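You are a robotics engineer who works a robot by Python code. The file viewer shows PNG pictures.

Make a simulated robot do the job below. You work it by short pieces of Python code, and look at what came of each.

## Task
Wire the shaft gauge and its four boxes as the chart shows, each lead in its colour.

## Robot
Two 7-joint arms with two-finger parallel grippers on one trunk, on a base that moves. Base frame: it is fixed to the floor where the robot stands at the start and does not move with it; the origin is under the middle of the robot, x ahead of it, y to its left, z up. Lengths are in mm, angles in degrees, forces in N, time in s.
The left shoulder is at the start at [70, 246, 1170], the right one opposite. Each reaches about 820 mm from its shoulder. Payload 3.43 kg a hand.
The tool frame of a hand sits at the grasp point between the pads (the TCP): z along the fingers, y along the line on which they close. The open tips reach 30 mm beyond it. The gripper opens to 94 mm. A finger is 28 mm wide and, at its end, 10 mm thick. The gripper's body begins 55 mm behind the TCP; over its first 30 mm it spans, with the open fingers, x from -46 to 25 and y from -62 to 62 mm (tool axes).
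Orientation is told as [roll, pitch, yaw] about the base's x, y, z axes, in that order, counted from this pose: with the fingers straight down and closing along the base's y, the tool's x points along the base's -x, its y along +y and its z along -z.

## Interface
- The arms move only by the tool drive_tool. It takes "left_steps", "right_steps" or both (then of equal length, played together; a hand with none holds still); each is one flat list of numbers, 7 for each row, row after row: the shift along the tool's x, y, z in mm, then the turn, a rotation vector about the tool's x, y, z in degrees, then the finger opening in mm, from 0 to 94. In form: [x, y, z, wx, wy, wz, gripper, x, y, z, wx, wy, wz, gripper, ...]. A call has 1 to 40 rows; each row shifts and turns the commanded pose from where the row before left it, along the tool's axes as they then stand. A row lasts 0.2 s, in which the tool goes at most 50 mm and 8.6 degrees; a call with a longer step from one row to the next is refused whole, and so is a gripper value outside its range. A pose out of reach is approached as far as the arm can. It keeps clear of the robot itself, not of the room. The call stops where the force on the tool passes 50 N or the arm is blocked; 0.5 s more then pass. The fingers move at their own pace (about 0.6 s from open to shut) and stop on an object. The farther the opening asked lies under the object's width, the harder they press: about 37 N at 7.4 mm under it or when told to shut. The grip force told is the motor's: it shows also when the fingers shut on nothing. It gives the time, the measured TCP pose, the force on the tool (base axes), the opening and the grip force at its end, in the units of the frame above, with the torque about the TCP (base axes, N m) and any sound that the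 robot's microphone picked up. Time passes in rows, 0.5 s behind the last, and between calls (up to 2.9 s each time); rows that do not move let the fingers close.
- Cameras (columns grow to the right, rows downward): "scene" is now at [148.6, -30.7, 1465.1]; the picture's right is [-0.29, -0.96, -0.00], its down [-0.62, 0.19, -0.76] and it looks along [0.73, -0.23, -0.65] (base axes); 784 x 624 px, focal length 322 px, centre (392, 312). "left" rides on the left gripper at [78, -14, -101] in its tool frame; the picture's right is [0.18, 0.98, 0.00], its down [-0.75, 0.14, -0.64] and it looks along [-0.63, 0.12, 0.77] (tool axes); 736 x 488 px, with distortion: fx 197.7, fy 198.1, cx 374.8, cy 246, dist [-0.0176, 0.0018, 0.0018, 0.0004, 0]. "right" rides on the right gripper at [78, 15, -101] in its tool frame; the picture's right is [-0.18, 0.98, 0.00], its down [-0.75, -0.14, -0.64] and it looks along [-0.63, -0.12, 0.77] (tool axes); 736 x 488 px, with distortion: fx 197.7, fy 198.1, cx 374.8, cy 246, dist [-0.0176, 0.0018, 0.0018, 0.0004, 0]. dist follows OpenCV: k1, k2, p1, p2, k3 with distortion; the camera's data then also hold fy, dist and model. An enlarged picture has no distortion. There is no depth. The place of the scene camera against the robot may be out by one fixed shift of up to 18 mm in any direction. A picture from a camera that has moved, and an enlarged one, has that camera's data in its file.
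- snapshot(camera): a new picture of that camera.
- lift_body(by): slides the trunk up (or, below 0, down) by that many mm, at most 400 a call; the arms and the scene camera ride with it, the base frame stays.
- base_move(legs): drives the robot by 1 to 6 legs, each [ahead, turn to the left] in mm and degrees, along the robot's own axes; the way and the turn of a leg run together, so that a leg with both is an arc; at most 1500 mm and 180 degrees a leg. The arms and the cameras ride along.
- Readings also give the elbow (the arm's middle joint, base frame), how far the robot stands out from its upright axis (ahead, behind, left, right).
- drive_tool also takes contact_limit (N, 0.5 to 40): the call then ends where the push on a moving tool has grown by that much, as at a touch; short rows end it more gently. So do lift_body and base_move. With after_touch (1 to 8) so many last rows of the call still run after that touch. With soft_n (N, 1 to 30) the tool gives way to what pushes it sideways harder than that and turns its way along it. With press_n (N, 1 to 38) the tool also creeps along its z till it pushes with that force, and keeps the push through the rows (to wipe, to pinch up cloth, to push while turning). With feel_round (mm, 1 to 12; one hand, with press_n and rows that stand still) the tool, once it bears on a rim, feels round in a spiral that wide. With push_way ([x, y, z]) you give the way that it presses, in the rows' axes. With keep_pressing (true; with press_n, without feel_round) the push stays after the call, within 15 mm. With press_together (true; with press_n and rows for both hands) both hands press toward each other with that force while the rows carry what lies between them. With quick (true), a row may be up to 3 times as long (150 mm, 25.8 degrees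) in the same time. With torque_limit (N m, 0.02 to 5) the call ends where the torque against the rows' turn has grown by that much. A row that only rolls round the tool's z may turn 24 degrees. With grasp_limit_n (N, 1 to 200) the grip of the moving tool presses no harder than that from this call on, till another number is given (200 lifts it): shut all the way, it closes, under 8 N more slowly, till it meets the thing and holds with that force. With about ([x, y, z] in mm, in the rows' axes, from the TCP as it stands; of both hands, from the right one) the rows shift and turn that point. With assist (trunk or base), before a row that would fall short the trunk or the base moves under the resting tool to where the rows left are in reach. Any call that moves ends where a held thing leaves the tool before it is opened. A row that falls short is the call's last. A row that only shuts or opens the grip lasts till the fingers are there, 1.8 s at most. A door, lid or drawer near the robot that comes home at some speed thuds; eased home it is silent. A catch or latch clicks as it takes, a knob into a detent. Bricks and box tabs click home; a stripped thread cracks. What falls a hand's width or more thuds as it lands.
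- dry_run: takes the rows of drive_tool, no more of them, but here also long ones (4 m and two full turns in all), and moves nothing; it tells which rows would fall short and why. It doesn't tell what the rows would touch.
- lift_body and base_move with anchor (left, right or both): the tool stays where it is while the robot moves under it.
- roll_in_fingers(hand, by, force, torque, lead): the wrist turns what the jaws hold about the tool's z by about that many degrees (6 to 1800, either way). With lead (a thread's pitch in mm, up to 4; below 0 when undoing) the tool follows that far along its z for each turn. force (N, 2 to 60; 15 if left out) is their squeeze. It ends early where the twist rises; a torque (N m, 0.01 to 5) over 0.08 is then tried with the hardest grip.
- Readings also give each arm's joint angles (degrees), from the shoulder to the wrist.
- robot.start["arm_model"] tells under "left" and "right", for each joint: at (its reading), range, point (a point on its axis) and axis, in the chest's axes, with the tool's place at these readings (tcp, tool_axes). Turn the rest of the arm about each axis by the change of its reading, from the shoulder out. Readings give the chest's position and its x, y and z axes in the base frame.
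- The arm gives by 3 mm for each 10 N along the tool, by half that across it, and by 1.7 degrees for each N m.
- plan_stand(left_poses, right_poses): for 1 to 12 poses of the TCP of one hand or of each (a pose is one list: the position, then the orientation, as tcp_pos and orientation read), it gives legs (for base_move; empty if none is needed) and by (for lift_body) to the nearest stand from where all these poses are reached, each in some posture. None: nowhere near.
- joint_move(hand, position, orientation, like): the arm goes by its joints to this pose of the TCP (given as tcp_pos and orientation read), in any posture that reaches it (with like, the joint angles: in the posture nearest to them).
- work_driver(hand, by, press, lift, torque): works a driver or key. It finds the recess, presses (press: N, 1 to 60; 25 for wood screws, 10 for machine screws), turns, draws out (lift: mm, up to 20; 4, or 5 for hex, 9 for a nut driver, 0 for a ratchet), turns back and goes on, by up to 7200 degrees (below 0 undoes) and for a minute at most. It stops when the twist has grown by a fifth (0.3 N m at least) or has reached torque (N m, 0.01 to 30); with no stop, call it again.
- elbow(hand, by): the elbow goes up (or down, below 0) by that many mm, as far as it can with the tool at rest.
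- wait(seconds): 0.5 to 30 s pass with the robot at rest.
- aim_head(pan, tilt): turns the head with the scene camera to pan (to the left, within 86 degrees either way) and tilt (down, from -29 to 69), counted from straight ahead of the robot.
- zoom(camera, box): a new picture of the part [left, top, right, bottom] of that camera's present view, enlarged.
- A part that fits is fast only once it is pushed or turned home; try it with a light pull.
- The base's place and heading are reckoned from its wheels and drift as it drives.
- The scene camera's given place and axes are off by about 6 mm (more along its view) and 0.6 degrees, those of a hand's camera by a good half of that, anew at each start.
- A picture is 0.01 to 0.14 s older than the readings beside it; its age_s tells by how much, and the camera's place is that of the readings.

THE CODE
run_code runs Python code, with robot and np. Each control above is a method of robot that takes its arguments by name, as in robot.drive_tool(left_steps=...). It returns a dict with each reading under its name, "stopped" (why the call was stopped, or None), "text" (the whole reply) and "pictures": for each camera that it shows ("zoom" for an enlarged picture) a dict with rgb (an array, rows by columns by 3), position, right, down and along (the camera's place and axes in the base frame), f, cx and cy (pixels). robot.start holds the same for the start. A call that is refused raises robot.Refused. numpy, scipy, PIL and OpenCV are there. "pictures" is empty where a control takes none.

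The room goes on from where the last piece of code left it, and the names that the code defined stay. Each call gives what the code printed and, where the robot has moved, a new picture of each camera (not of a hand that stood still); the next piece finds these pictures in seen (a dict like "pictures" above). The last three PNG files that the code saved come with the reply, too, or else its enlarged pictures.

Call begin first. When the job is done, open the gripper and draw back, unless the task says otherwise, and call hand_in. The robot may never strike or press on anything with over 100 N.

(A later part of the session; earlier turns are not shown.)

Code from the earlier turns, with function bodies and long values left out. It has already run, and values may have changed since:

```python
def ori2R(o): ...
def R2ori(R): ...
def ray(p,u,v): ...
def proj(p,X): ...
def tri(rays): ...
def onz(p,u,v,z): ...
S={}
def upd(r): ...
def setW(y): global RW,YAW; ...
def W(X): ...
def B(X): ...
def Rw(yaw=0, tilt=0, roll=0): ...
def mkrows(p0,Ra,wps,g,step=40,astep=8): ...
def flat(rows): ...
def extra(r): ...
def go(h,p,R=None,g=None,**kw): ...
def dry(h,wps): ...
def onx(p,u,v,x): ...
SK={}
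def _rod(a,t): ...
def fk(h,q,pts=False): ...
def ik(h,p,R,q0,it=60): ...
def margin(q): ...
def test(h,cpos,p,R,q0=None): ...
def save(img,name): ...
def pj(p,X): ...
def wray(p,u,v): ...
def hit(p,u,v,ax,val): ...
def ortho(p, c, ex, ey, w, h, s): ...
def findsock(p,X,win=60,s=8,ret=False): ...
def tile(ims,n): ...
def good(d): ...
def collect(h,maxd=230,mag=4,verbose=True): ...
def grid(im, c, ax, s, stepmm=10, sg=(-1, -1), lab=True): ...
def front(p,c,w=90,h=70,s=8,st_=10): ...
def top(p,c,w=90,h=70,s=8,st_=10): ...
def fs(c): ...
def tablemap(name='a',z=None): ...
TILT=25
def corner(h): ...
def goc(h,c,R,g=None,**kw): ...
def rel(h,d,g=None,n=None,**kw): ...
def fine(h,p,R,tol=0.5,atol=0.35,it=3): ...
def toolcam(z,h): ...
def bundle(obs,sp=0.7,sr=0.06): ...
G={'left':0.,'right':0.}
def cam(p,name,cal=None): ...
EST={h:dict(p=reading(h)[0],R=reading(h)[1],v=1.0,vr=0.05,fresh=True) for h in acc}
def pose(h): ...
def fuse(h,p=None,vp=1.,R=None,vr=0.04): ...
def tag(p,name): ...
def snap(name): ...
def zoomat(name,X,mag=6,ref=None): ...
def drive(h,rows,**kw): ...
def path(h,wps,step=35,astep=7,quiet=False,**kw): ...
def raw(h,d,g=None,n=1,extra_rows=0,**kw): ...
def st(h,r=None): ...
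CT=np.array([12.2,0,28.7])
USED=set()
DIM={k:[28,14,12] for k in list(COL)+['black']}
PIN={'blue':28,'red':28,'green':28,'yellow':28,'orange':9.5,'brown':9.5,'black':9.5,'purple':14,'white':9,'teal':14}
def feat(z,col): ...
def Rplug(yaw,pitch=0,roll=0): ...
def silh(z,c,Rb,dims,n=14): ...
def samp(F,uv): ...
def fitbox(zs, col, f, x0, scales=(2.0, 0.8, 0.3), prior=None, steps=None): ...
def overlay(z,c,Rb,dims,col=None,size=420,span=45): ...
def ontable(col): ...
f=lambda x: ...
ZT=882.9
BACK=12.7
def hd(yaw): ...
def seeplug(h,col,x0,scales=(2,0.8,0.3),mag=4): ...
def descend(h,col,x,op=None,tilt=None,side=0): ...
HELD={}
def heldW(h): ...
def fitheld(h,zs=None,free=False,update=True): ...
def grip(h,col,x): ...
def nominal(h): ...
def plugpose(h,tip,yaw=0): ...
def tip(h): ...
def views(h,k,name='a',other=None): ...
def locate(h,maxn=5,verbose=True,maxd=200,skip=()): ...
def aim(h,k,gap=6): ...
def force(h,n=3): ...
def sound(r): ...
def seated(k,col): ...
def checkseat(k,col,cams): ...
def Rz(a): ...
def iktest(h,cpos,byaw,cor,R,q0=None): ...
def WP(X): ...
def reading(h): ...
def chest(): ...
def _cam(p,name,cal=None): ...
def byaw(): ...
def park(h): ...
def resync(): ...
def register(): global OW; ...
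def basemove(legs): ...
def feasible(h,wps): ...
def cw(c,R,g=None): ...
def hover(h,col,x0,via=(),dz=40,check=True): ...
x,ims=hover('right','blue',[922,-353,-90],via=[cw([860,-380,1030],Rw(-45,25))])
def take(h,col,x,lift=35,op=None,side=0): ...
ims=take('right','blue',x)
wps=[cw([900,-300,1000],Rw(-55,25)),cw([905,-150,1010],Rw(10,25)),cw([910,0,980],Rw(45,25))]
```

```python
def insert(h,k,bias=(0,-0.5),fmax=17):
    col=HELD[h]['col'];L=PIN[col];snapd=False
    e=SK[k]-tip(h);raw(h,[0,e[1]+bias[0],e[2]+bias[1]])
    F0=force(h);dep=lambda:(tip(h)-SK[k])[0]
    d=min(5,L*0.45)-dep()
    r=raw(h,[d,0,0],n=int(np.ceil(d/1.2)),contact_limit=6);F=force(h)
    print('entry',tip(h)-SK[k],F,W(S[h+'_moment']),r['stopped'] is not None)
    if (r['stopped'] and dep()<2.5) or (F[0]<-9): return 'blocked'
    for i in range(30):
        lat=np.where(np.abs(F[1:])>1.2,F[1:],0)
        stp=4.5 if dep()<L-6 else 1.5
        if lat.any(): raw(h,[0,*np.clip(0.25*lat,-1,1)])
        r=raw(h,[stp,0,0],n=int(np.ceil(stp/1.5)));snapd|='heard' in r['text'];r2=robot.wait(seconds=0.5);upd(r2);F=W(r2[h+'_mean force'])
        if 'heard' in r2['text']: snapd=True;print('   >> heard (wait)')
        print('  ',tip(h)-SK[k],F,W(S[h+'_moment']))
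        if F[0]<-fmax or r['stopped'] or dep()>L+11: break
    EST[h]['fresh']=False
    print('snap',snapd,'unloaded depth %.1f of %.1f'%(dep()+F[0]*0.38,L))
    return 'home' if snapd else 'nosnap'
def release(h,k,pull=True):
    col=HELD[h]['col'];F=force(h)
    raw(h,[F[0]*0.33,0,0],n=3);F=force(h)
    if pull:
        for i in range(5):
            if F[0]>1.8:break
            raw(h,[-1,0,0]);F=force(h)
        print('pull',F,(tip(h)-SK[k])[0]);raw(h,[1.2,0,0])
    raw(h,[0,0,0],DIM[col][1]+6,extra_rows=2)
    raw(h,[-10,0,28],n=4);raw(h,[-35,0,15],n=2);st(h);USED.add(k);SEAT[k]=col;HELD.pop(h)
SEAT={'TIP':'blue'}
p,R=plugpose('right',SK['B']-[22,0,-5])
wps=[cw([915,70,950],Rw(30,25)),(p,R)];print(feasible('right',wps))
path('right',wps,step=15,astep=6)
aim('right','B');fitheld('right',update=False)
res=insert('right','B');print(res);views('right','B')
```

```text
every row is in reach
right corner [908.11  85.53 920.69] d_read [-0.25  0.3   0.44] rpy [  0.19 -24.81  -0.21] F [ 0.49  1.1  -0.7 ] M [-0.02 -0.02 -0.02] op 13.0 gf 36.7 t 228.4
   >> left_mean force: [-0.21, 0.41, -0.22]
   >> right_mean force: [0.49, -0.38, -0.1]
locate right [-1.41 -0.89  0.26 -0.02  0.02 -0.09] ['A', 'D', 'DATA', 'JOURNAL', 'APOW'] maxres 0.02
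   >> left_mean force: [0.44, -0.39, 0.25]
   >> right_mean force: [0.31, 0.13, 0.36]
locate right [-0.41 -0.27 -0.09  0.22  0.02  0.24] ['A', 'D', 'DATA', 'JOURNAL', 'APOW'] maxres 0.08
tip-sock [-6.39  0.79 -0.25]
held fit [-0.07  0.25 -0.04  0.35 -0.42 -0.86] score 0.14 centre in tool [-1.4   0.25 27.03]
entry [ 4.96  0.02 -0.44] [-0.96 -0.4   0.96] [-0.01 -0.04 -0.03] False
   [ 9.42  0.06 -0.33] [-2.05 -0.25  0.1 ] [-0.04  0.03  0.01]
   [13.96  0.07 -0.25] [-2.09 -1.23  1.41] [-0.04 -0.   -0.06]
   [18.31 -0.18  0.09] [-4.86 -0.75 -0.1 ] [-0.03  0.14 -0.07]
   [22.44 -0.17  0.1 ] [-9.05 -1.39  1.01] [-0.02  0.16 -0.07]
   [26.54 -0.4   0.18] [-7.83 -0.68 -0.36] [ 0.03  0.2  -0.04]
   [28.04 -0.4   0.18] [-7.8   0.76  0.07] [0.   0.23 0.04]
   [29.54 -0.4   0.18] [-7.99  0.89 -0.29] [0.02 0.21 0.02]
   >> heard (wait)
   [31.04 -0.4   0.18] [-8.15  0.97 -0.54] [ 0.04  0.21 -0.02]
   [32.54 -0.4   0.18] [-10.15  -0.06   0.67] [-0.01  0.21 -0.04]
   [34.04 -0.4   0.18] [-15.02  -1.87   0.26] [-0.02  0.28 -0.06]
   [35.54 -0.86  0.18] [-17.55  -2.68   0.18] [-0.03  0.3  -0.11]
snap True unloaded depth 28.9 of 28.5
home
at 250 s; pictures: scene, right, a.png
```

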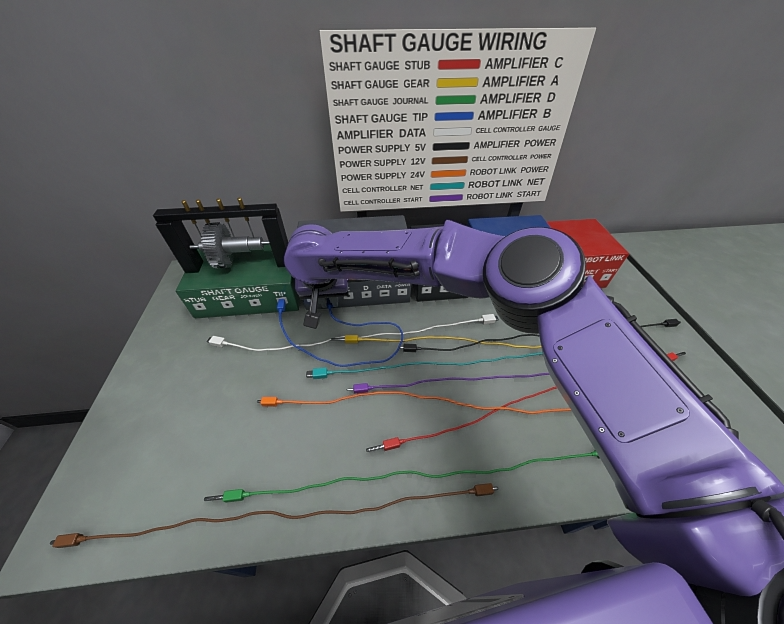

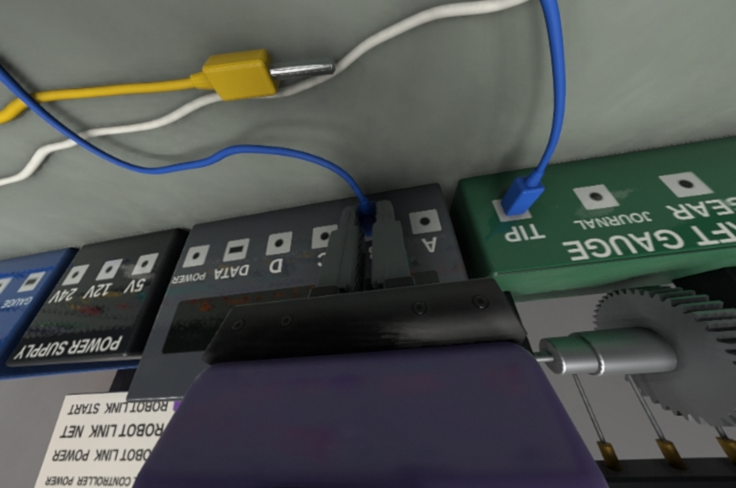

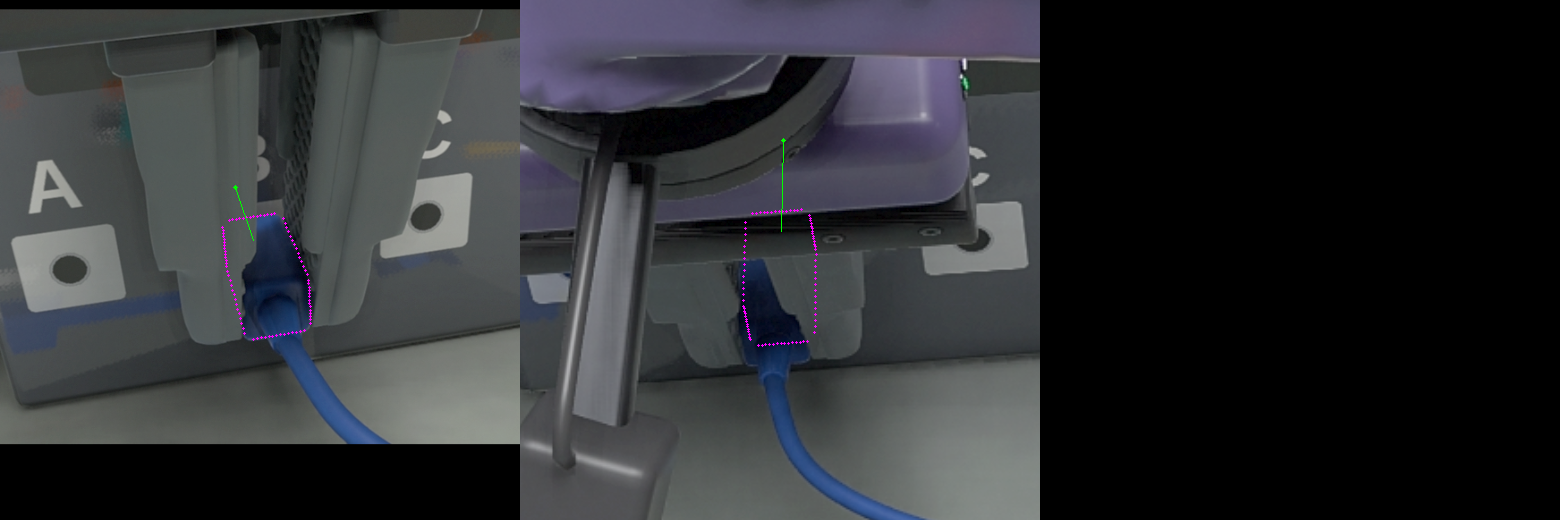

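```python
BACK=13.7
release('right','B')
raw('right',[0,-15,0],80,n=2);locate('right')
ims=checkseat('B','blue',['right']);ims+=checkseat('TIP','blue',['right'])
park('right');ims+=checkseat('B','blue',['scene'])
save(tile(ims,3),'b');tablemap();None
```

```text
pull [2.07 2.48 0.23] 26.58228081088464
   >> left_mean force: [0.1, -0.11, -0.12]
   >> right_mean force: [0.12, 0.2, 0.18]
right corner [914.56  84.42 958.34] d_read [2.97 1.01 0.89] rpy [  0.24 -24.98   0.14] F [ 0.42  0.34 -0.7 ] M [0.   0.02 0.04] op 19.6 gf 0.0 t 258.5
locate right [ 0.13  0.02  0.    0.15 -0.01  0.  ] ['C', 'DATA', 'APOW'] maxres 0.02
seat B blue [ 0.1  -0.24  0.16 -0.27] score 0.26
seat TIP blue [-0.53 -0.05  0.23 -0.28] score 0.31
seat B blue [ 0.86  0.09  0.01 -2.69] score 0.32
at 263 s; pictures: scene, right, left, b.png, a.png
```

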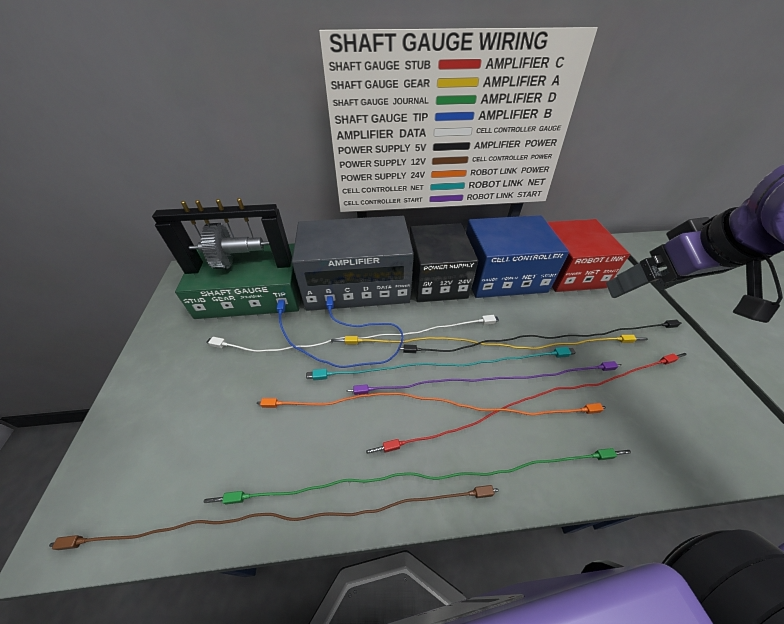

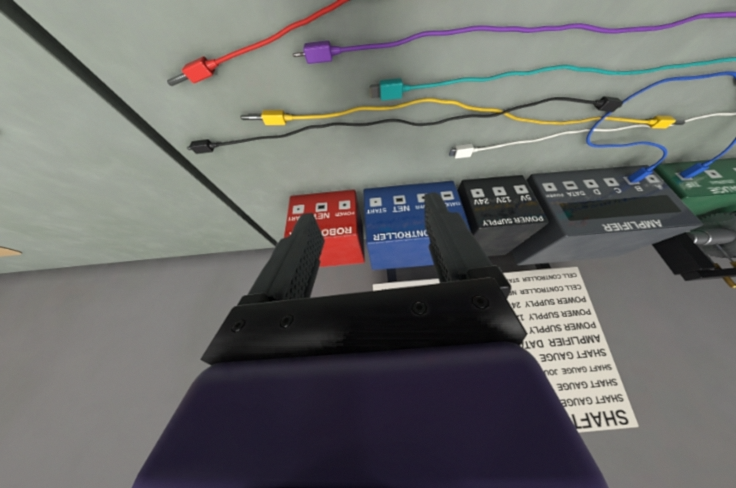

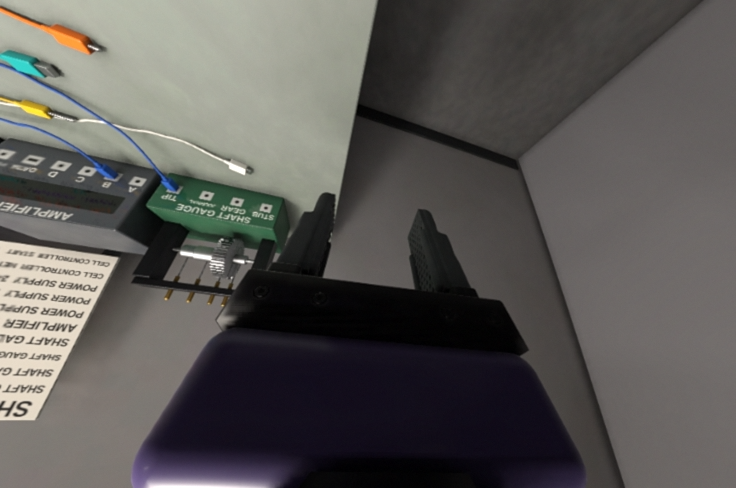

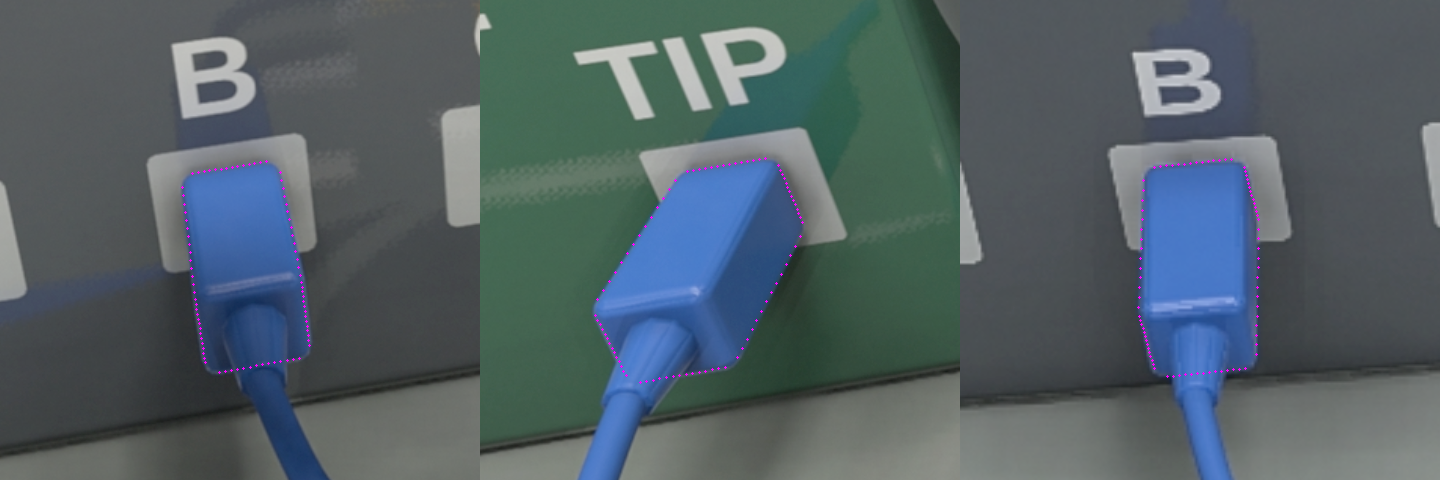

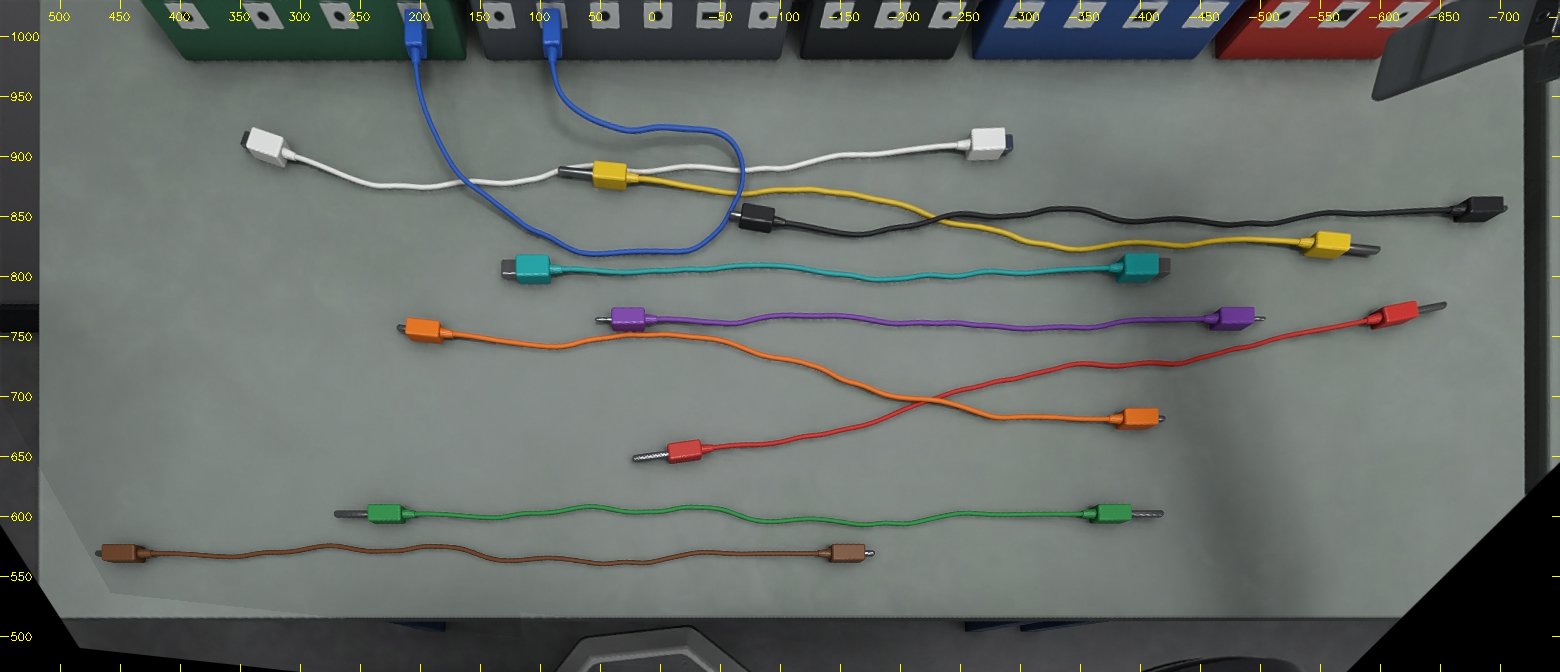

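```python
goc('right',[860,-290,935],Rw(0,25),60);raw('right',[0,0,0]);locate('right')
za=zoomat('right',[911,-278,ZT+6],5)
x,ims=hover('right','white',[910,-273,-88],check=False)
zb=zoomat('right',[911,-278,ZT+6],4)
f=lambda x:(np.array([x[0],x[1],ZT+x[5]/2]),Rplug(x[2]),x[3:6])
xx,s=fitbox([za,zb],'white',f,[*x,27.5,17,12],scales=(0.8,0.3,0.3),steps=[1,1,3,1,1,1]);print(xx,s)
c=np.array([xx[0],xx[1],ZT+xx[5]/2+2.25])
save(tile([overlay(za,*f(xx),'white',span=30),overlay(zb,*f(xx),'white',span=30),top(za,c,60,50,8,5)],3),'a')
```

```text
right corner [ 858.76 -289.35  936.84] d_read [-0.44  0.29  0.69] rpy [ -0.25 -24.9    0.14] F [-0.01 -0.32  0.  ] M [-0.02 -0.04 -0.03] op 59.8 gf 0.1 t 265.1
   >> left_mean force: [-0.07, 0.27, -0.15]
   >> right_mean force: [0.37, 0.6, -0.17]
locate right [-1.41 -0.29 -0.04  0.04  0.06 -0.03] ['GAUGE', 'CPOW', '12V', '5V', 'APOW'] maxres 0.05
right corner [ 911.77 -253.12  922.38] d_read [ 0.66 -0.47 -0.14] rpy [  0.23 -25.15 -88.25] F [ 0.33 -1.05  0.4 ] M [-0.    0.01 -0.05] op 29.1 gf 0.1 t 269.0
   >> left_mean force: [0.62, -0.02, 0.41]
   >> right_mean force: [-0.33, 0.18, -0.49]
q [119.8, 31.3, 36.1, 83.8, -50.3, -90.4, 160.3]
plug right white [ 910.61 -273.47  -88.45] score 0.38
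[ 910.19 -271.59  -88.16   27.92   17.67   13.23] 0.5080768679139069
at 269 s; pictures: scene, right, a.png
```

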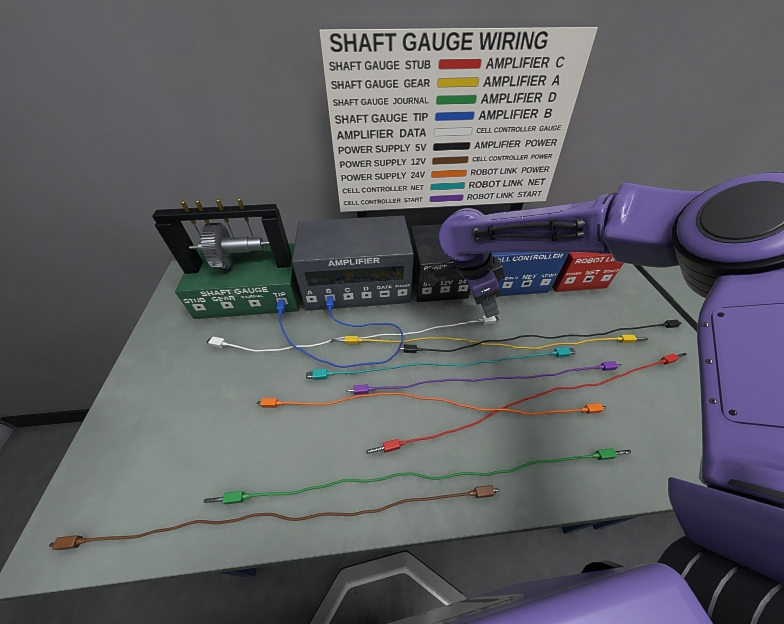

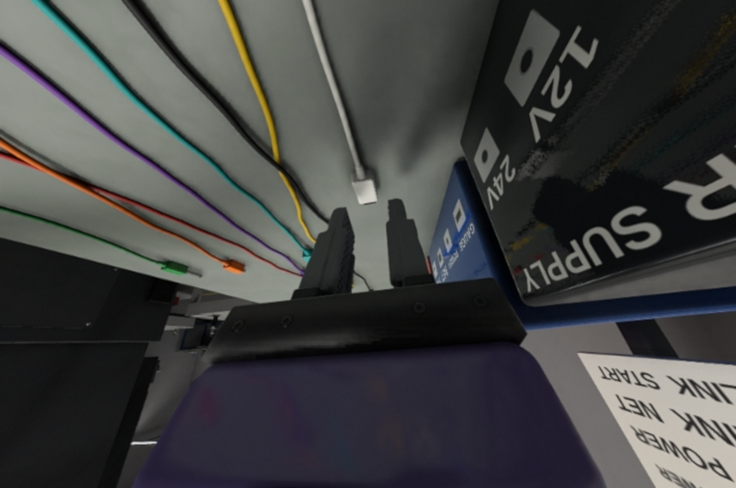

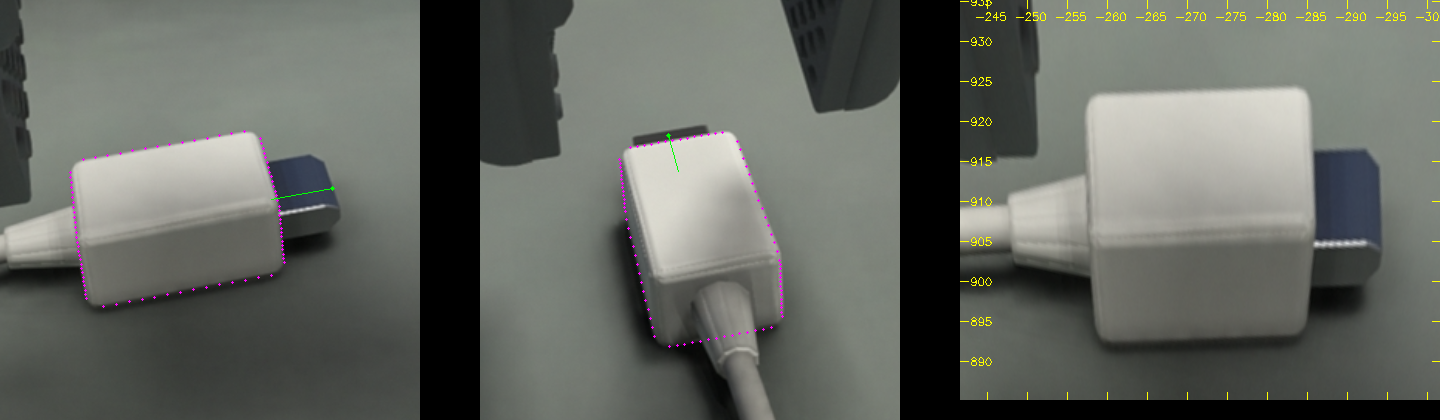

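```python
DIM['white']=[27.7,17.4,13.2];PIN['white']=8.7;DIM['teal']=[27.5,17,13.3]
x,z=seeplug('right','white',x,scales=(0.8,0.3))
ims=take('right','white',x,lift=25)
save(tile(ims,3),'b')
wps=[cw([926,-330,905],Rw(-90,25)),cw([926,-560,905],Rw(-90,25))];print(feasible('right',wps))
path('right',wps[:1],step=10,contact_limit=4);path('right',wps[1:],step=8,contact_limit=4)
tablemap();None
```

```text
plug right white [ 910.29 -271.79  -88.84] score 0.47
   >> stopped in row 5 (right hand): the force on the tool changed by as much as was asked; the commanded pose now lies on the row's line, as far along as the tool got
right corner [ 909.83 -258.31  882.23] d_read [-0.93 -1.42  0.  ] rpy [ -0.   -25.   -88.84] F [-0.89 -0.49  0.7 ] M [ 0.    0.02 -0.02] op 26.9 gf 0.0 t 273.2
contact dz 0.633023718811387
plug right white [ 910.83 -270.51  -88.  ] score 0.56
shift since hover [0.53 1.28 0.84]
   >> left_mean force: [-0.11, 0.24, 0.11]
   >> right_mean force: [0.17, -0.27, 0.53]
right corner [ 909.83 -258.31  882.2 ] d_read [-0.69 -0.5   2.23] rpy [ -0.   -25.   -88.84] F [-0.22  0.04  0.7 ] M [-0.02 -0.01 -0.02] op 17.1 gf 36.7 t 275.0
right corner [ 903.53 -258.51  907.22] d_read [-0.73 -2.81  0.31] rpy [ -0.   -25.   -88.84] F [-0.59  0.55 -0.4 ] M [-0.01 -0.01  0.  ] op 17.1 gf 37.5 t 276.0
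held fit [-1.35 -0.08  0.01 -1.13 -0.28 -2.2 ] score 0.21 centre in tool [-0.73  0.36 26.64]
every row is in reach
right corner [ 925.56 -330.31  905.39] d_read [-1.67 -1.04  1.44] rpy [  0.04 -25.04 -90.04] F [-0.07 -0.44 -0.2 ] M [ 0.02  0.02 -0.04] op 17.1 gf 36.7 t 279.6
right corner [ 924.25 -560.72  905.84] d_read [-0.82 -0.34  0.39] rpy [ -0. -25. -90.] F [ 0.22 -0.04 -0.8 ] M [0.01 0.   0.01] op 17.1 gf 37.3 t 289.4
at 289 s; pictures: scene, right, b.png, a.png
```

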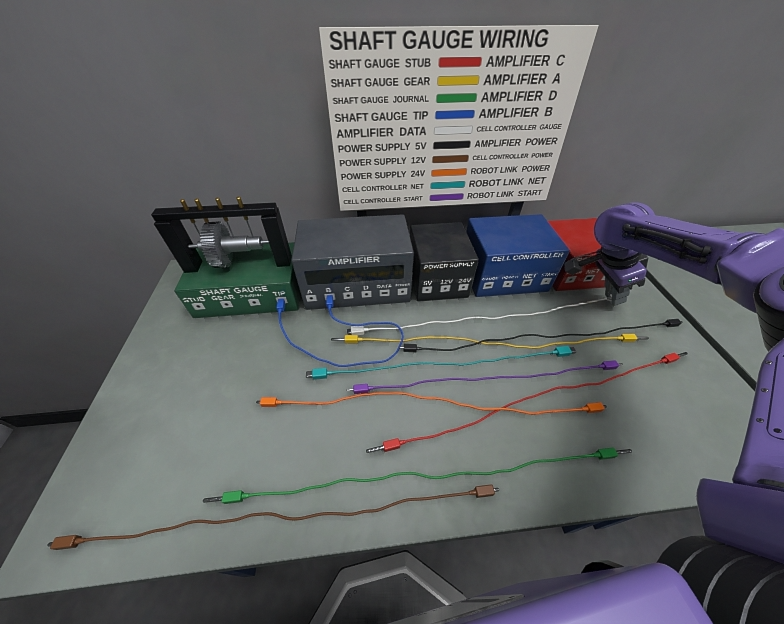

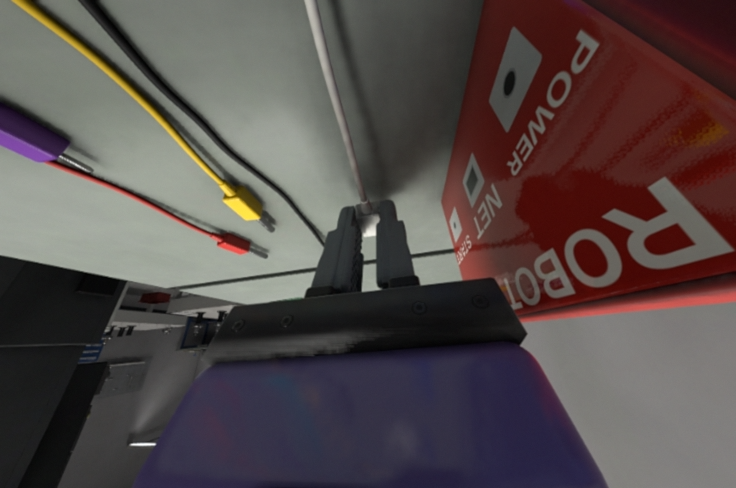

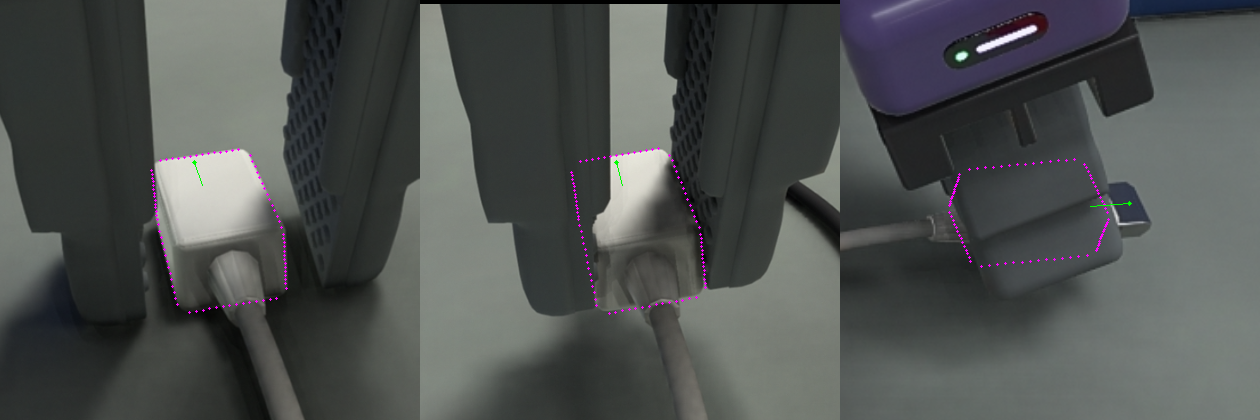

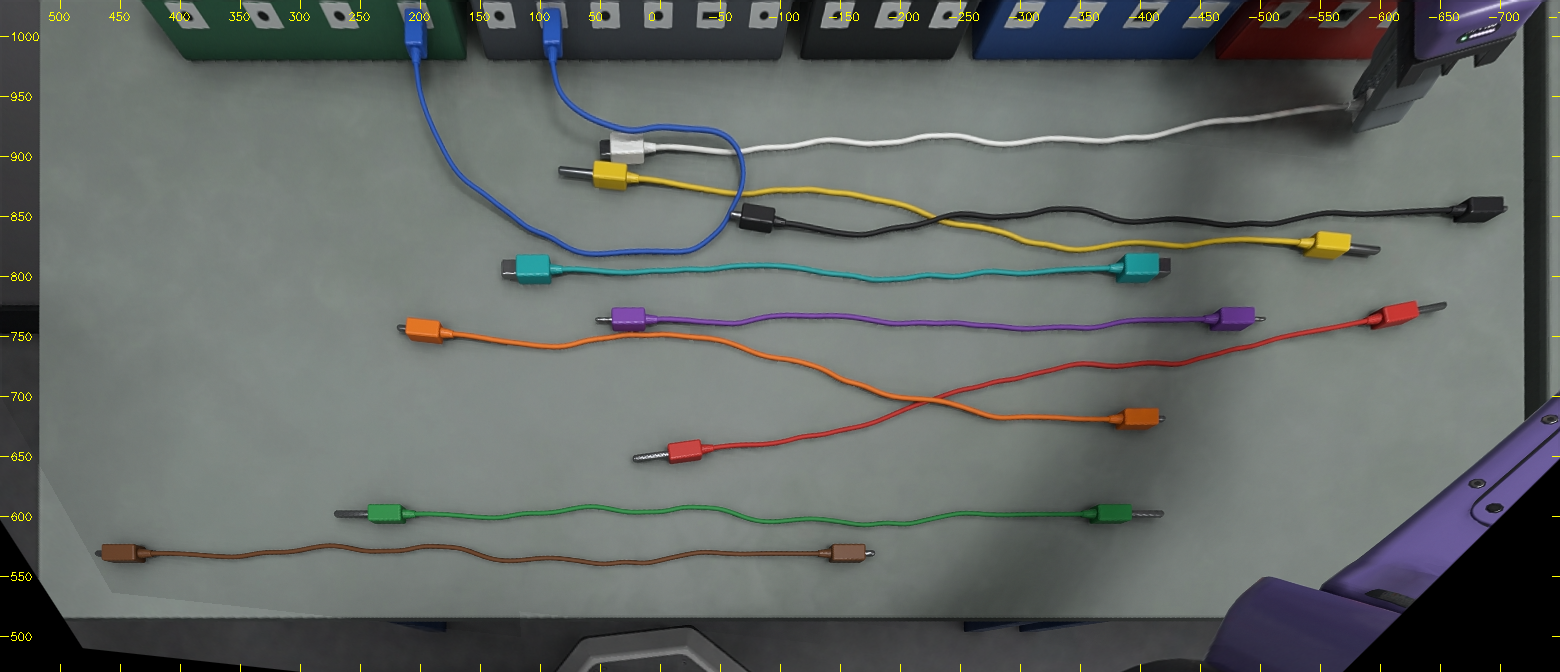

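```python
for w in ([cw([915,-630,915],Rw(-85,25)),cw([885,-705,925],Rw(-80,25))],[cw([905,-630,915],Rw(-80,25)),cw([860,-705,925],Rw(-70,25))]):
    t=feasible('right',w);print(t)
    if t.startswith('every'): break
path('right',w,step=8,contact_limit=4)
ims=[top(zoomat('scene',[900,-60,ZT+8],4),np.array([900,-60,ZT+8]),280,160,4,20)]
save(ims[0],'a')
```

```text
every row is in reach
right corner [ 884.83 -705.64  924.78] d_read [-0.1  -0.39 -0.14] rpy [ -0.04 -25.04 -80.18] F [-0.05  0.51 -0.6 ] M [-0.    0.01 -0.02] op 17.1 gf 36.8 t 296.1
at 296 s; pictures: scene, right, a.png
```

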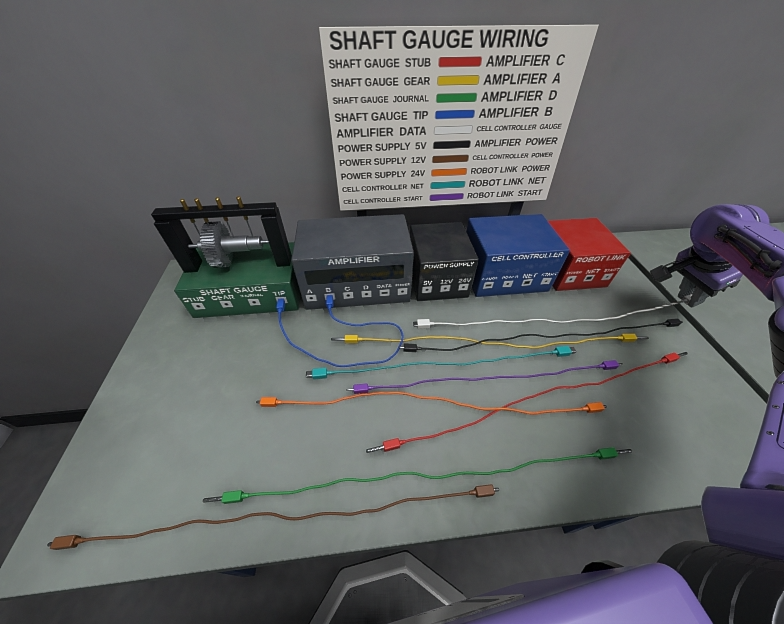

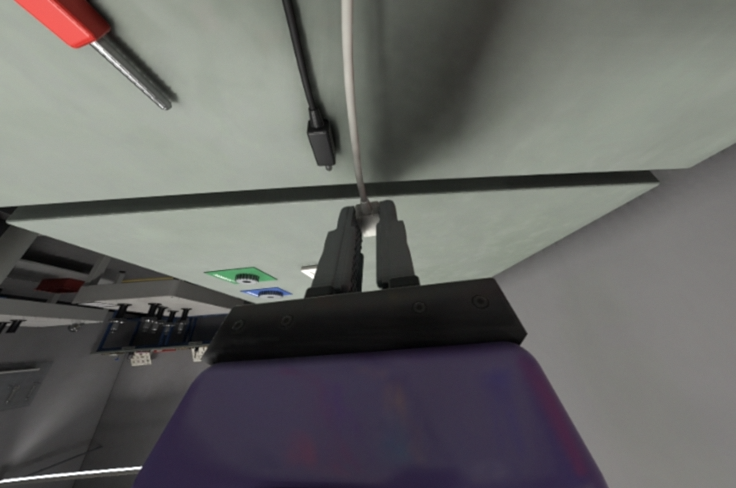

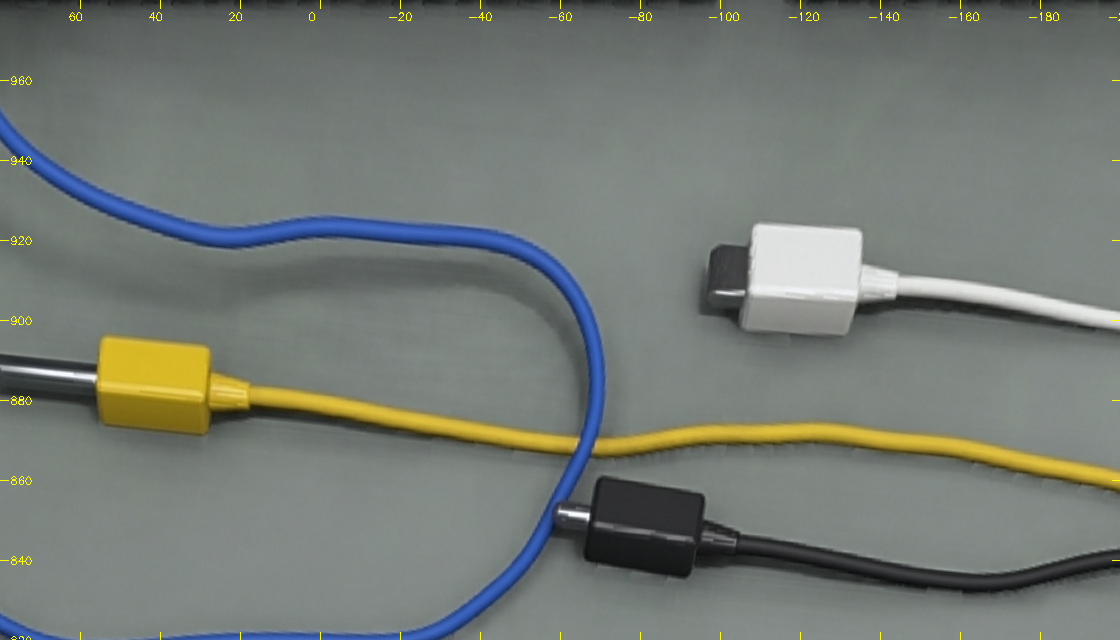

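```python
nominal('right')
def carry(h,k,via=(),step=25,pre=22):
    p,R=plugpose(h,SK[k]-[pre,0,-5]);wps=list(via)+[(p,R)];t=feasible(h,wps)
    if not t.startswith('every'): print(t);return False
    if via: path(h,wps[:-1],step=step,astep=6,quiet=True)
    path(h,wps[-1:],step=15,astep=6);return True
def plug(h,k,via=(),**kw):
    if not carry(h,k,via): return
    aim(h,k);ims=fitheld(h,update=False)
    res=insert(h,k,**kw);print(res)
    c,Rb,d=heldW(h);z=zoomat(h,c,4);ims.append(overlay(z,c,Rb,d,HELD[h]['col']));save(tile(ims,2),'b')
    return res
res=plug('right','GAUGE',[cw([900,-620,980],Rw(-50,25)),cw([920,-480,1000],Rw(15,25)),cw([928,-350,970],Rw(45,25)),cw([925,-295,935],Rw(25,25))],bias=(0,0))
```

```text
right corner [ 927.67 -286.75  920.62] d_read [-0.42 -0.65  0.71] rpy [ -0.05 -24.95   0.15] F [-0.13  0.07 -0.1 ] M [ 0.02 -0.   -0.01] op 17.1 gf 37.1 t 303.7
   >> left_mean force: [-0.1, -0.6, 0.0]
   >> right_mean force: [-0.12, 0.35, 0.15]
locate right [-2.1  -0.71  0.55 -0.    0.03 -0.02] ['24V', '12V', 'CNET', '5V', 'CSTART'] maxres 0.04
   >> left_mean force: [0.03, 0.37, -0.19]
   >> right_mean force: [0.43, 0.0, -0.52]
locate right [-0.25  1.43  0.44 -0.02 -0.02 -0.14] ['24V', '12V', 'CNET', '5V', 'CSTART'] maxres 0.11
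tip-sock [-6.24  1.12  0.47]
held fit [-1.25  0.41 -0.05 -1.63 -0.1  -0.77] score 0.33 centre in tool [-0.81  0.41 26.76]
   >> stopped in row 9 (right hand): the force on the tool changed by as much as was asked; the commanded pose now lies on the row's line, as far along as the tool got
entry [2.17 0.   0.  ] [-1.39 -0.15  1.87] [ 0.01 -0.03 -0.02] True
blocked
at 310 s; pictures: scene, right, b.png
```

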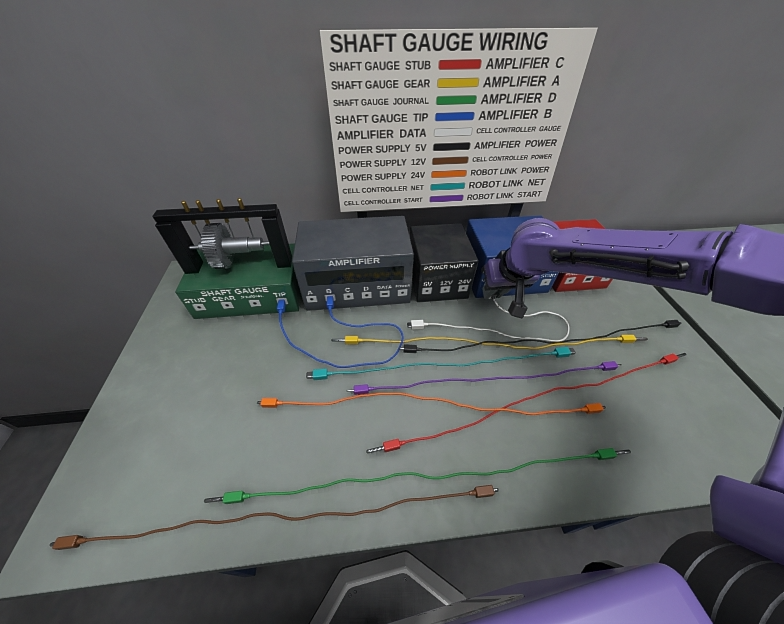

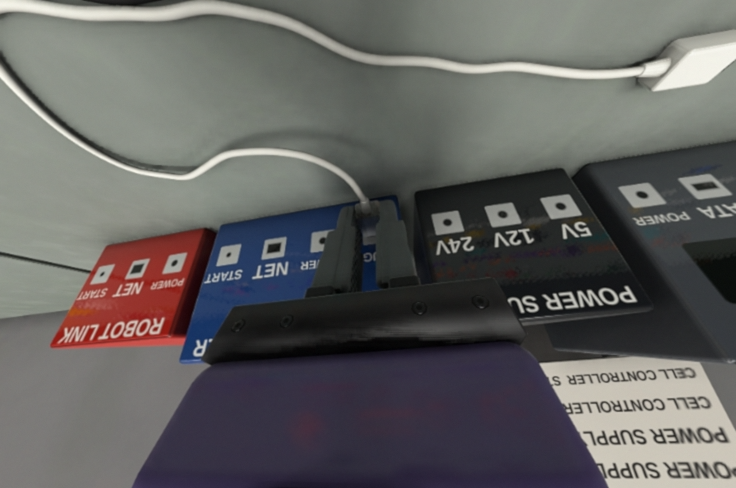

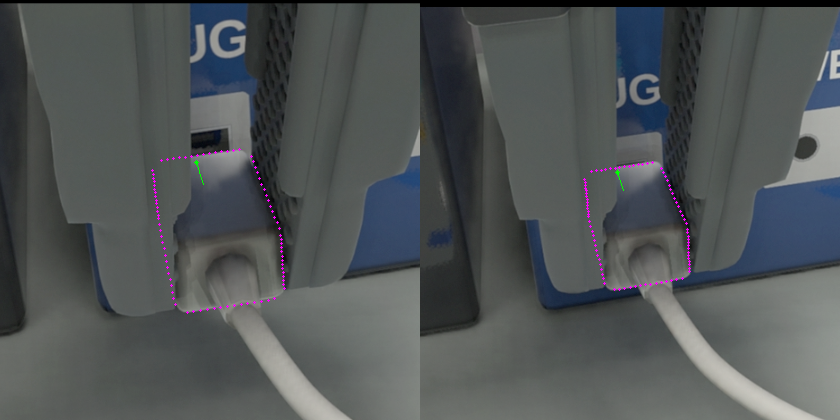

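```python
h='right';k='GAUGE'
EST[h]['fresh']=False;locate(h);print(tip(h)-SK[k])
raw(h,[0,0,0.5])
def pushin(h,k,fmax=17,nmax=16):
    col=HELD[h]['col'];L=PIN[col];snapd=False;dep=lambda:(tip(h)-SK[k])[0];F=force(h)
    for i in range(nmax):
        lat=np.where(np.abs(F[1:])>1.1,F[1:],0)
        stp=4.5 if dep()<L-6 and L>20 else 1.5
        r=raw(h,[stp,*np.clip(0.25*lat,-0.8,0.8)],n=int(np.ceil(stp/1.5)));snapd|='heard' in r['text'];r2=robot.wait(seconds=0.5);upd(r2);F=W(r2[h+'_mean force'])
        if 'heard' in r2['text']: snapd=True;print('   >>',[l for l in r2['text'].split('\n') if 'heard' in l])
        print('  ',tip(h)-SK[k],F,W(S[h+'_moment']))
        if F[0]<-fmax or r['stopped'] or dep()>L+14: break
    EST[h]['fresh']=False
    print('snap',snapd,'unloaded depth %.1f of %.1f'%(dep()+F[0]*0.38,L))
    return 'home' if snapd else 'nosnap'
res=pushin(h,k)
c,Rb,d=heldW(h);z=zoomat(h,c,4);save(overlay(z,c,Rb,d,HELD[h]['col']),'b')
```

```text
locate right [-1.29  0.05  0.32  0.06  0.02 -0.09] ['24V', '12V', 'CNET', '5V', 'CSTART'] maxres 0.04
[ 0.1  -0.48  1.73]
   [ 1.63 -0.53  2.57] [-4.23  1.87  2.14] [0.05 0.05 0.05]
   [ 3.04 -0.11  3.03] [-6.44  3.12  0.08] [0.12 0.18 0.11]
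   [4.49 0.62 2.99] [-8.61  1.21 -0.07] [0.01 0.22 0.05]
   [5.89 0.86 2.95] [-9.49  0.84  0.32] [0.   0.28 0.02]
   [7.35 0.72 2.87] [-7.86  0.93 -0.19] [0.02 0.18 0.04]
   >> heard: snap
   [8.77 0.57 2.82] [-8.61  0.78  0.83] [-0.03  0.23  0.06]
   [10.09  0.42  2.78] [-9.92  0.51  0.78] [0.02 0.31 0.03]
   [11.3   0.29  2.75] [-14.44  -0.76   3.09] [-0.03  0.33  0.05]
   [12.41  0.15  3.43] [-16.72   0.75   1.04] [-0.01  0.45  0.09]
   [ 8.45 -1.3   2.61] [-18.77   0.44   0.54] [-0.01  0.47  0.11]
snap True unloaded depth 1.3 of 8.7
at 321 s; pictures: scene, right, b.png
```

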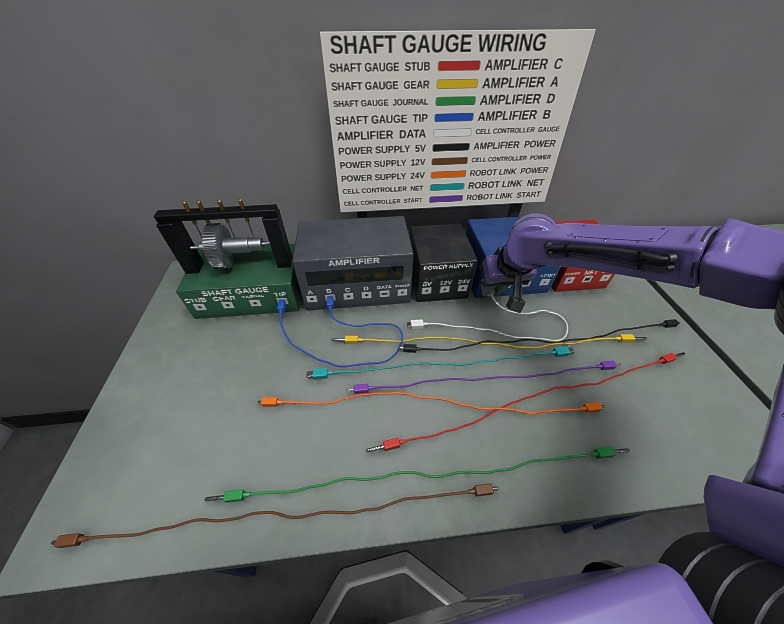

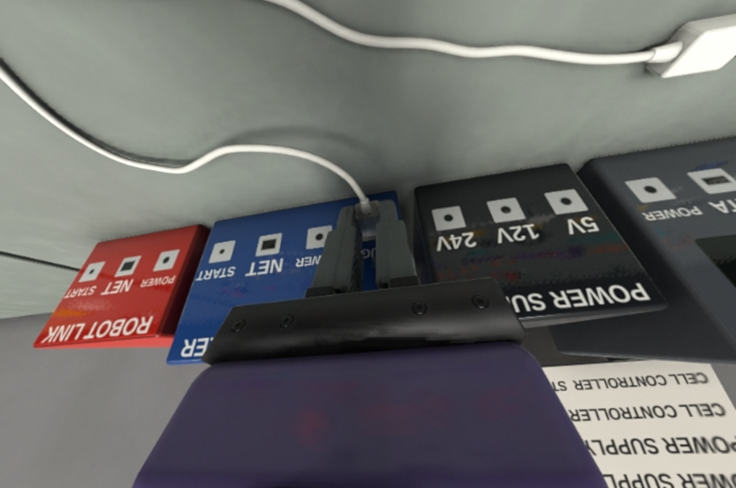

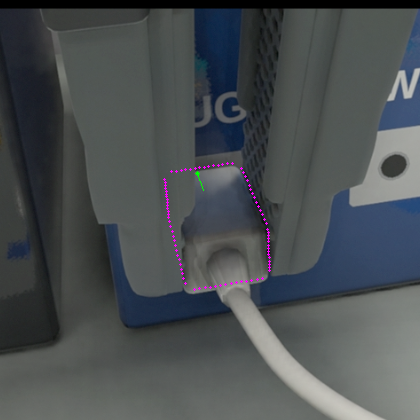

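```python
def finish(h,k,dy=0):
    col=HELD[h]['col'];release(h,k)
    raw(h,[0,dy,0],80,n=2,extra_rows=1);locate(h)
    ims=checkseat(k,col,[h]);return ims
ims=finish('right','GAUGE')
goc('right',[880,-200,960],Rw(45,25),quiet=True)
ims+=checkseat('GAUGE','white',['right'])
park('right')
ims+=checkseat('GAUGE','white',['scene'])
save(tile(ims,3),'b');tablemap();None
```

```text
pull [ 1.9 -0.3  0.4] 2.0454776963166523
   >> left_mean force: [0.0, -0.01, -0.08]
   >> right_mean force: [-0.57, 0.24, -0.38]
right corner [ 911.95 -286.58  960.71] d_read [ 3.29 -0.24  0.82] rpy [ -0.11 -25.    -0.2 ] F [-0.22  0.04 -1.  ] M [-0.03 -0.01  0.  ] op 24.1 gf 0.0 t 329.5
   >> left_mean force: [0.02, 0.02, -0.19]
   >> right_mean force: [-0.16, 0.18, -0.02]
locate right [-0.09  0.24  0.27 -0.01 -0.01 -0.05] ['CPOW', '12V', '5V', 'CSTART', 'APOW'] maxres 0.04
seat GAUGE white [-1.56  0.05  0.9   1.64] score 0.69
seat GAUGE white [-0.25 -0.16  0.97 -0.92] score 0.61
seat GAUGE white [ 0.25 -0.12  0.29  2.52] score 0.92
at 335 s; pictures: scene, right, left, b.png, a.png
```

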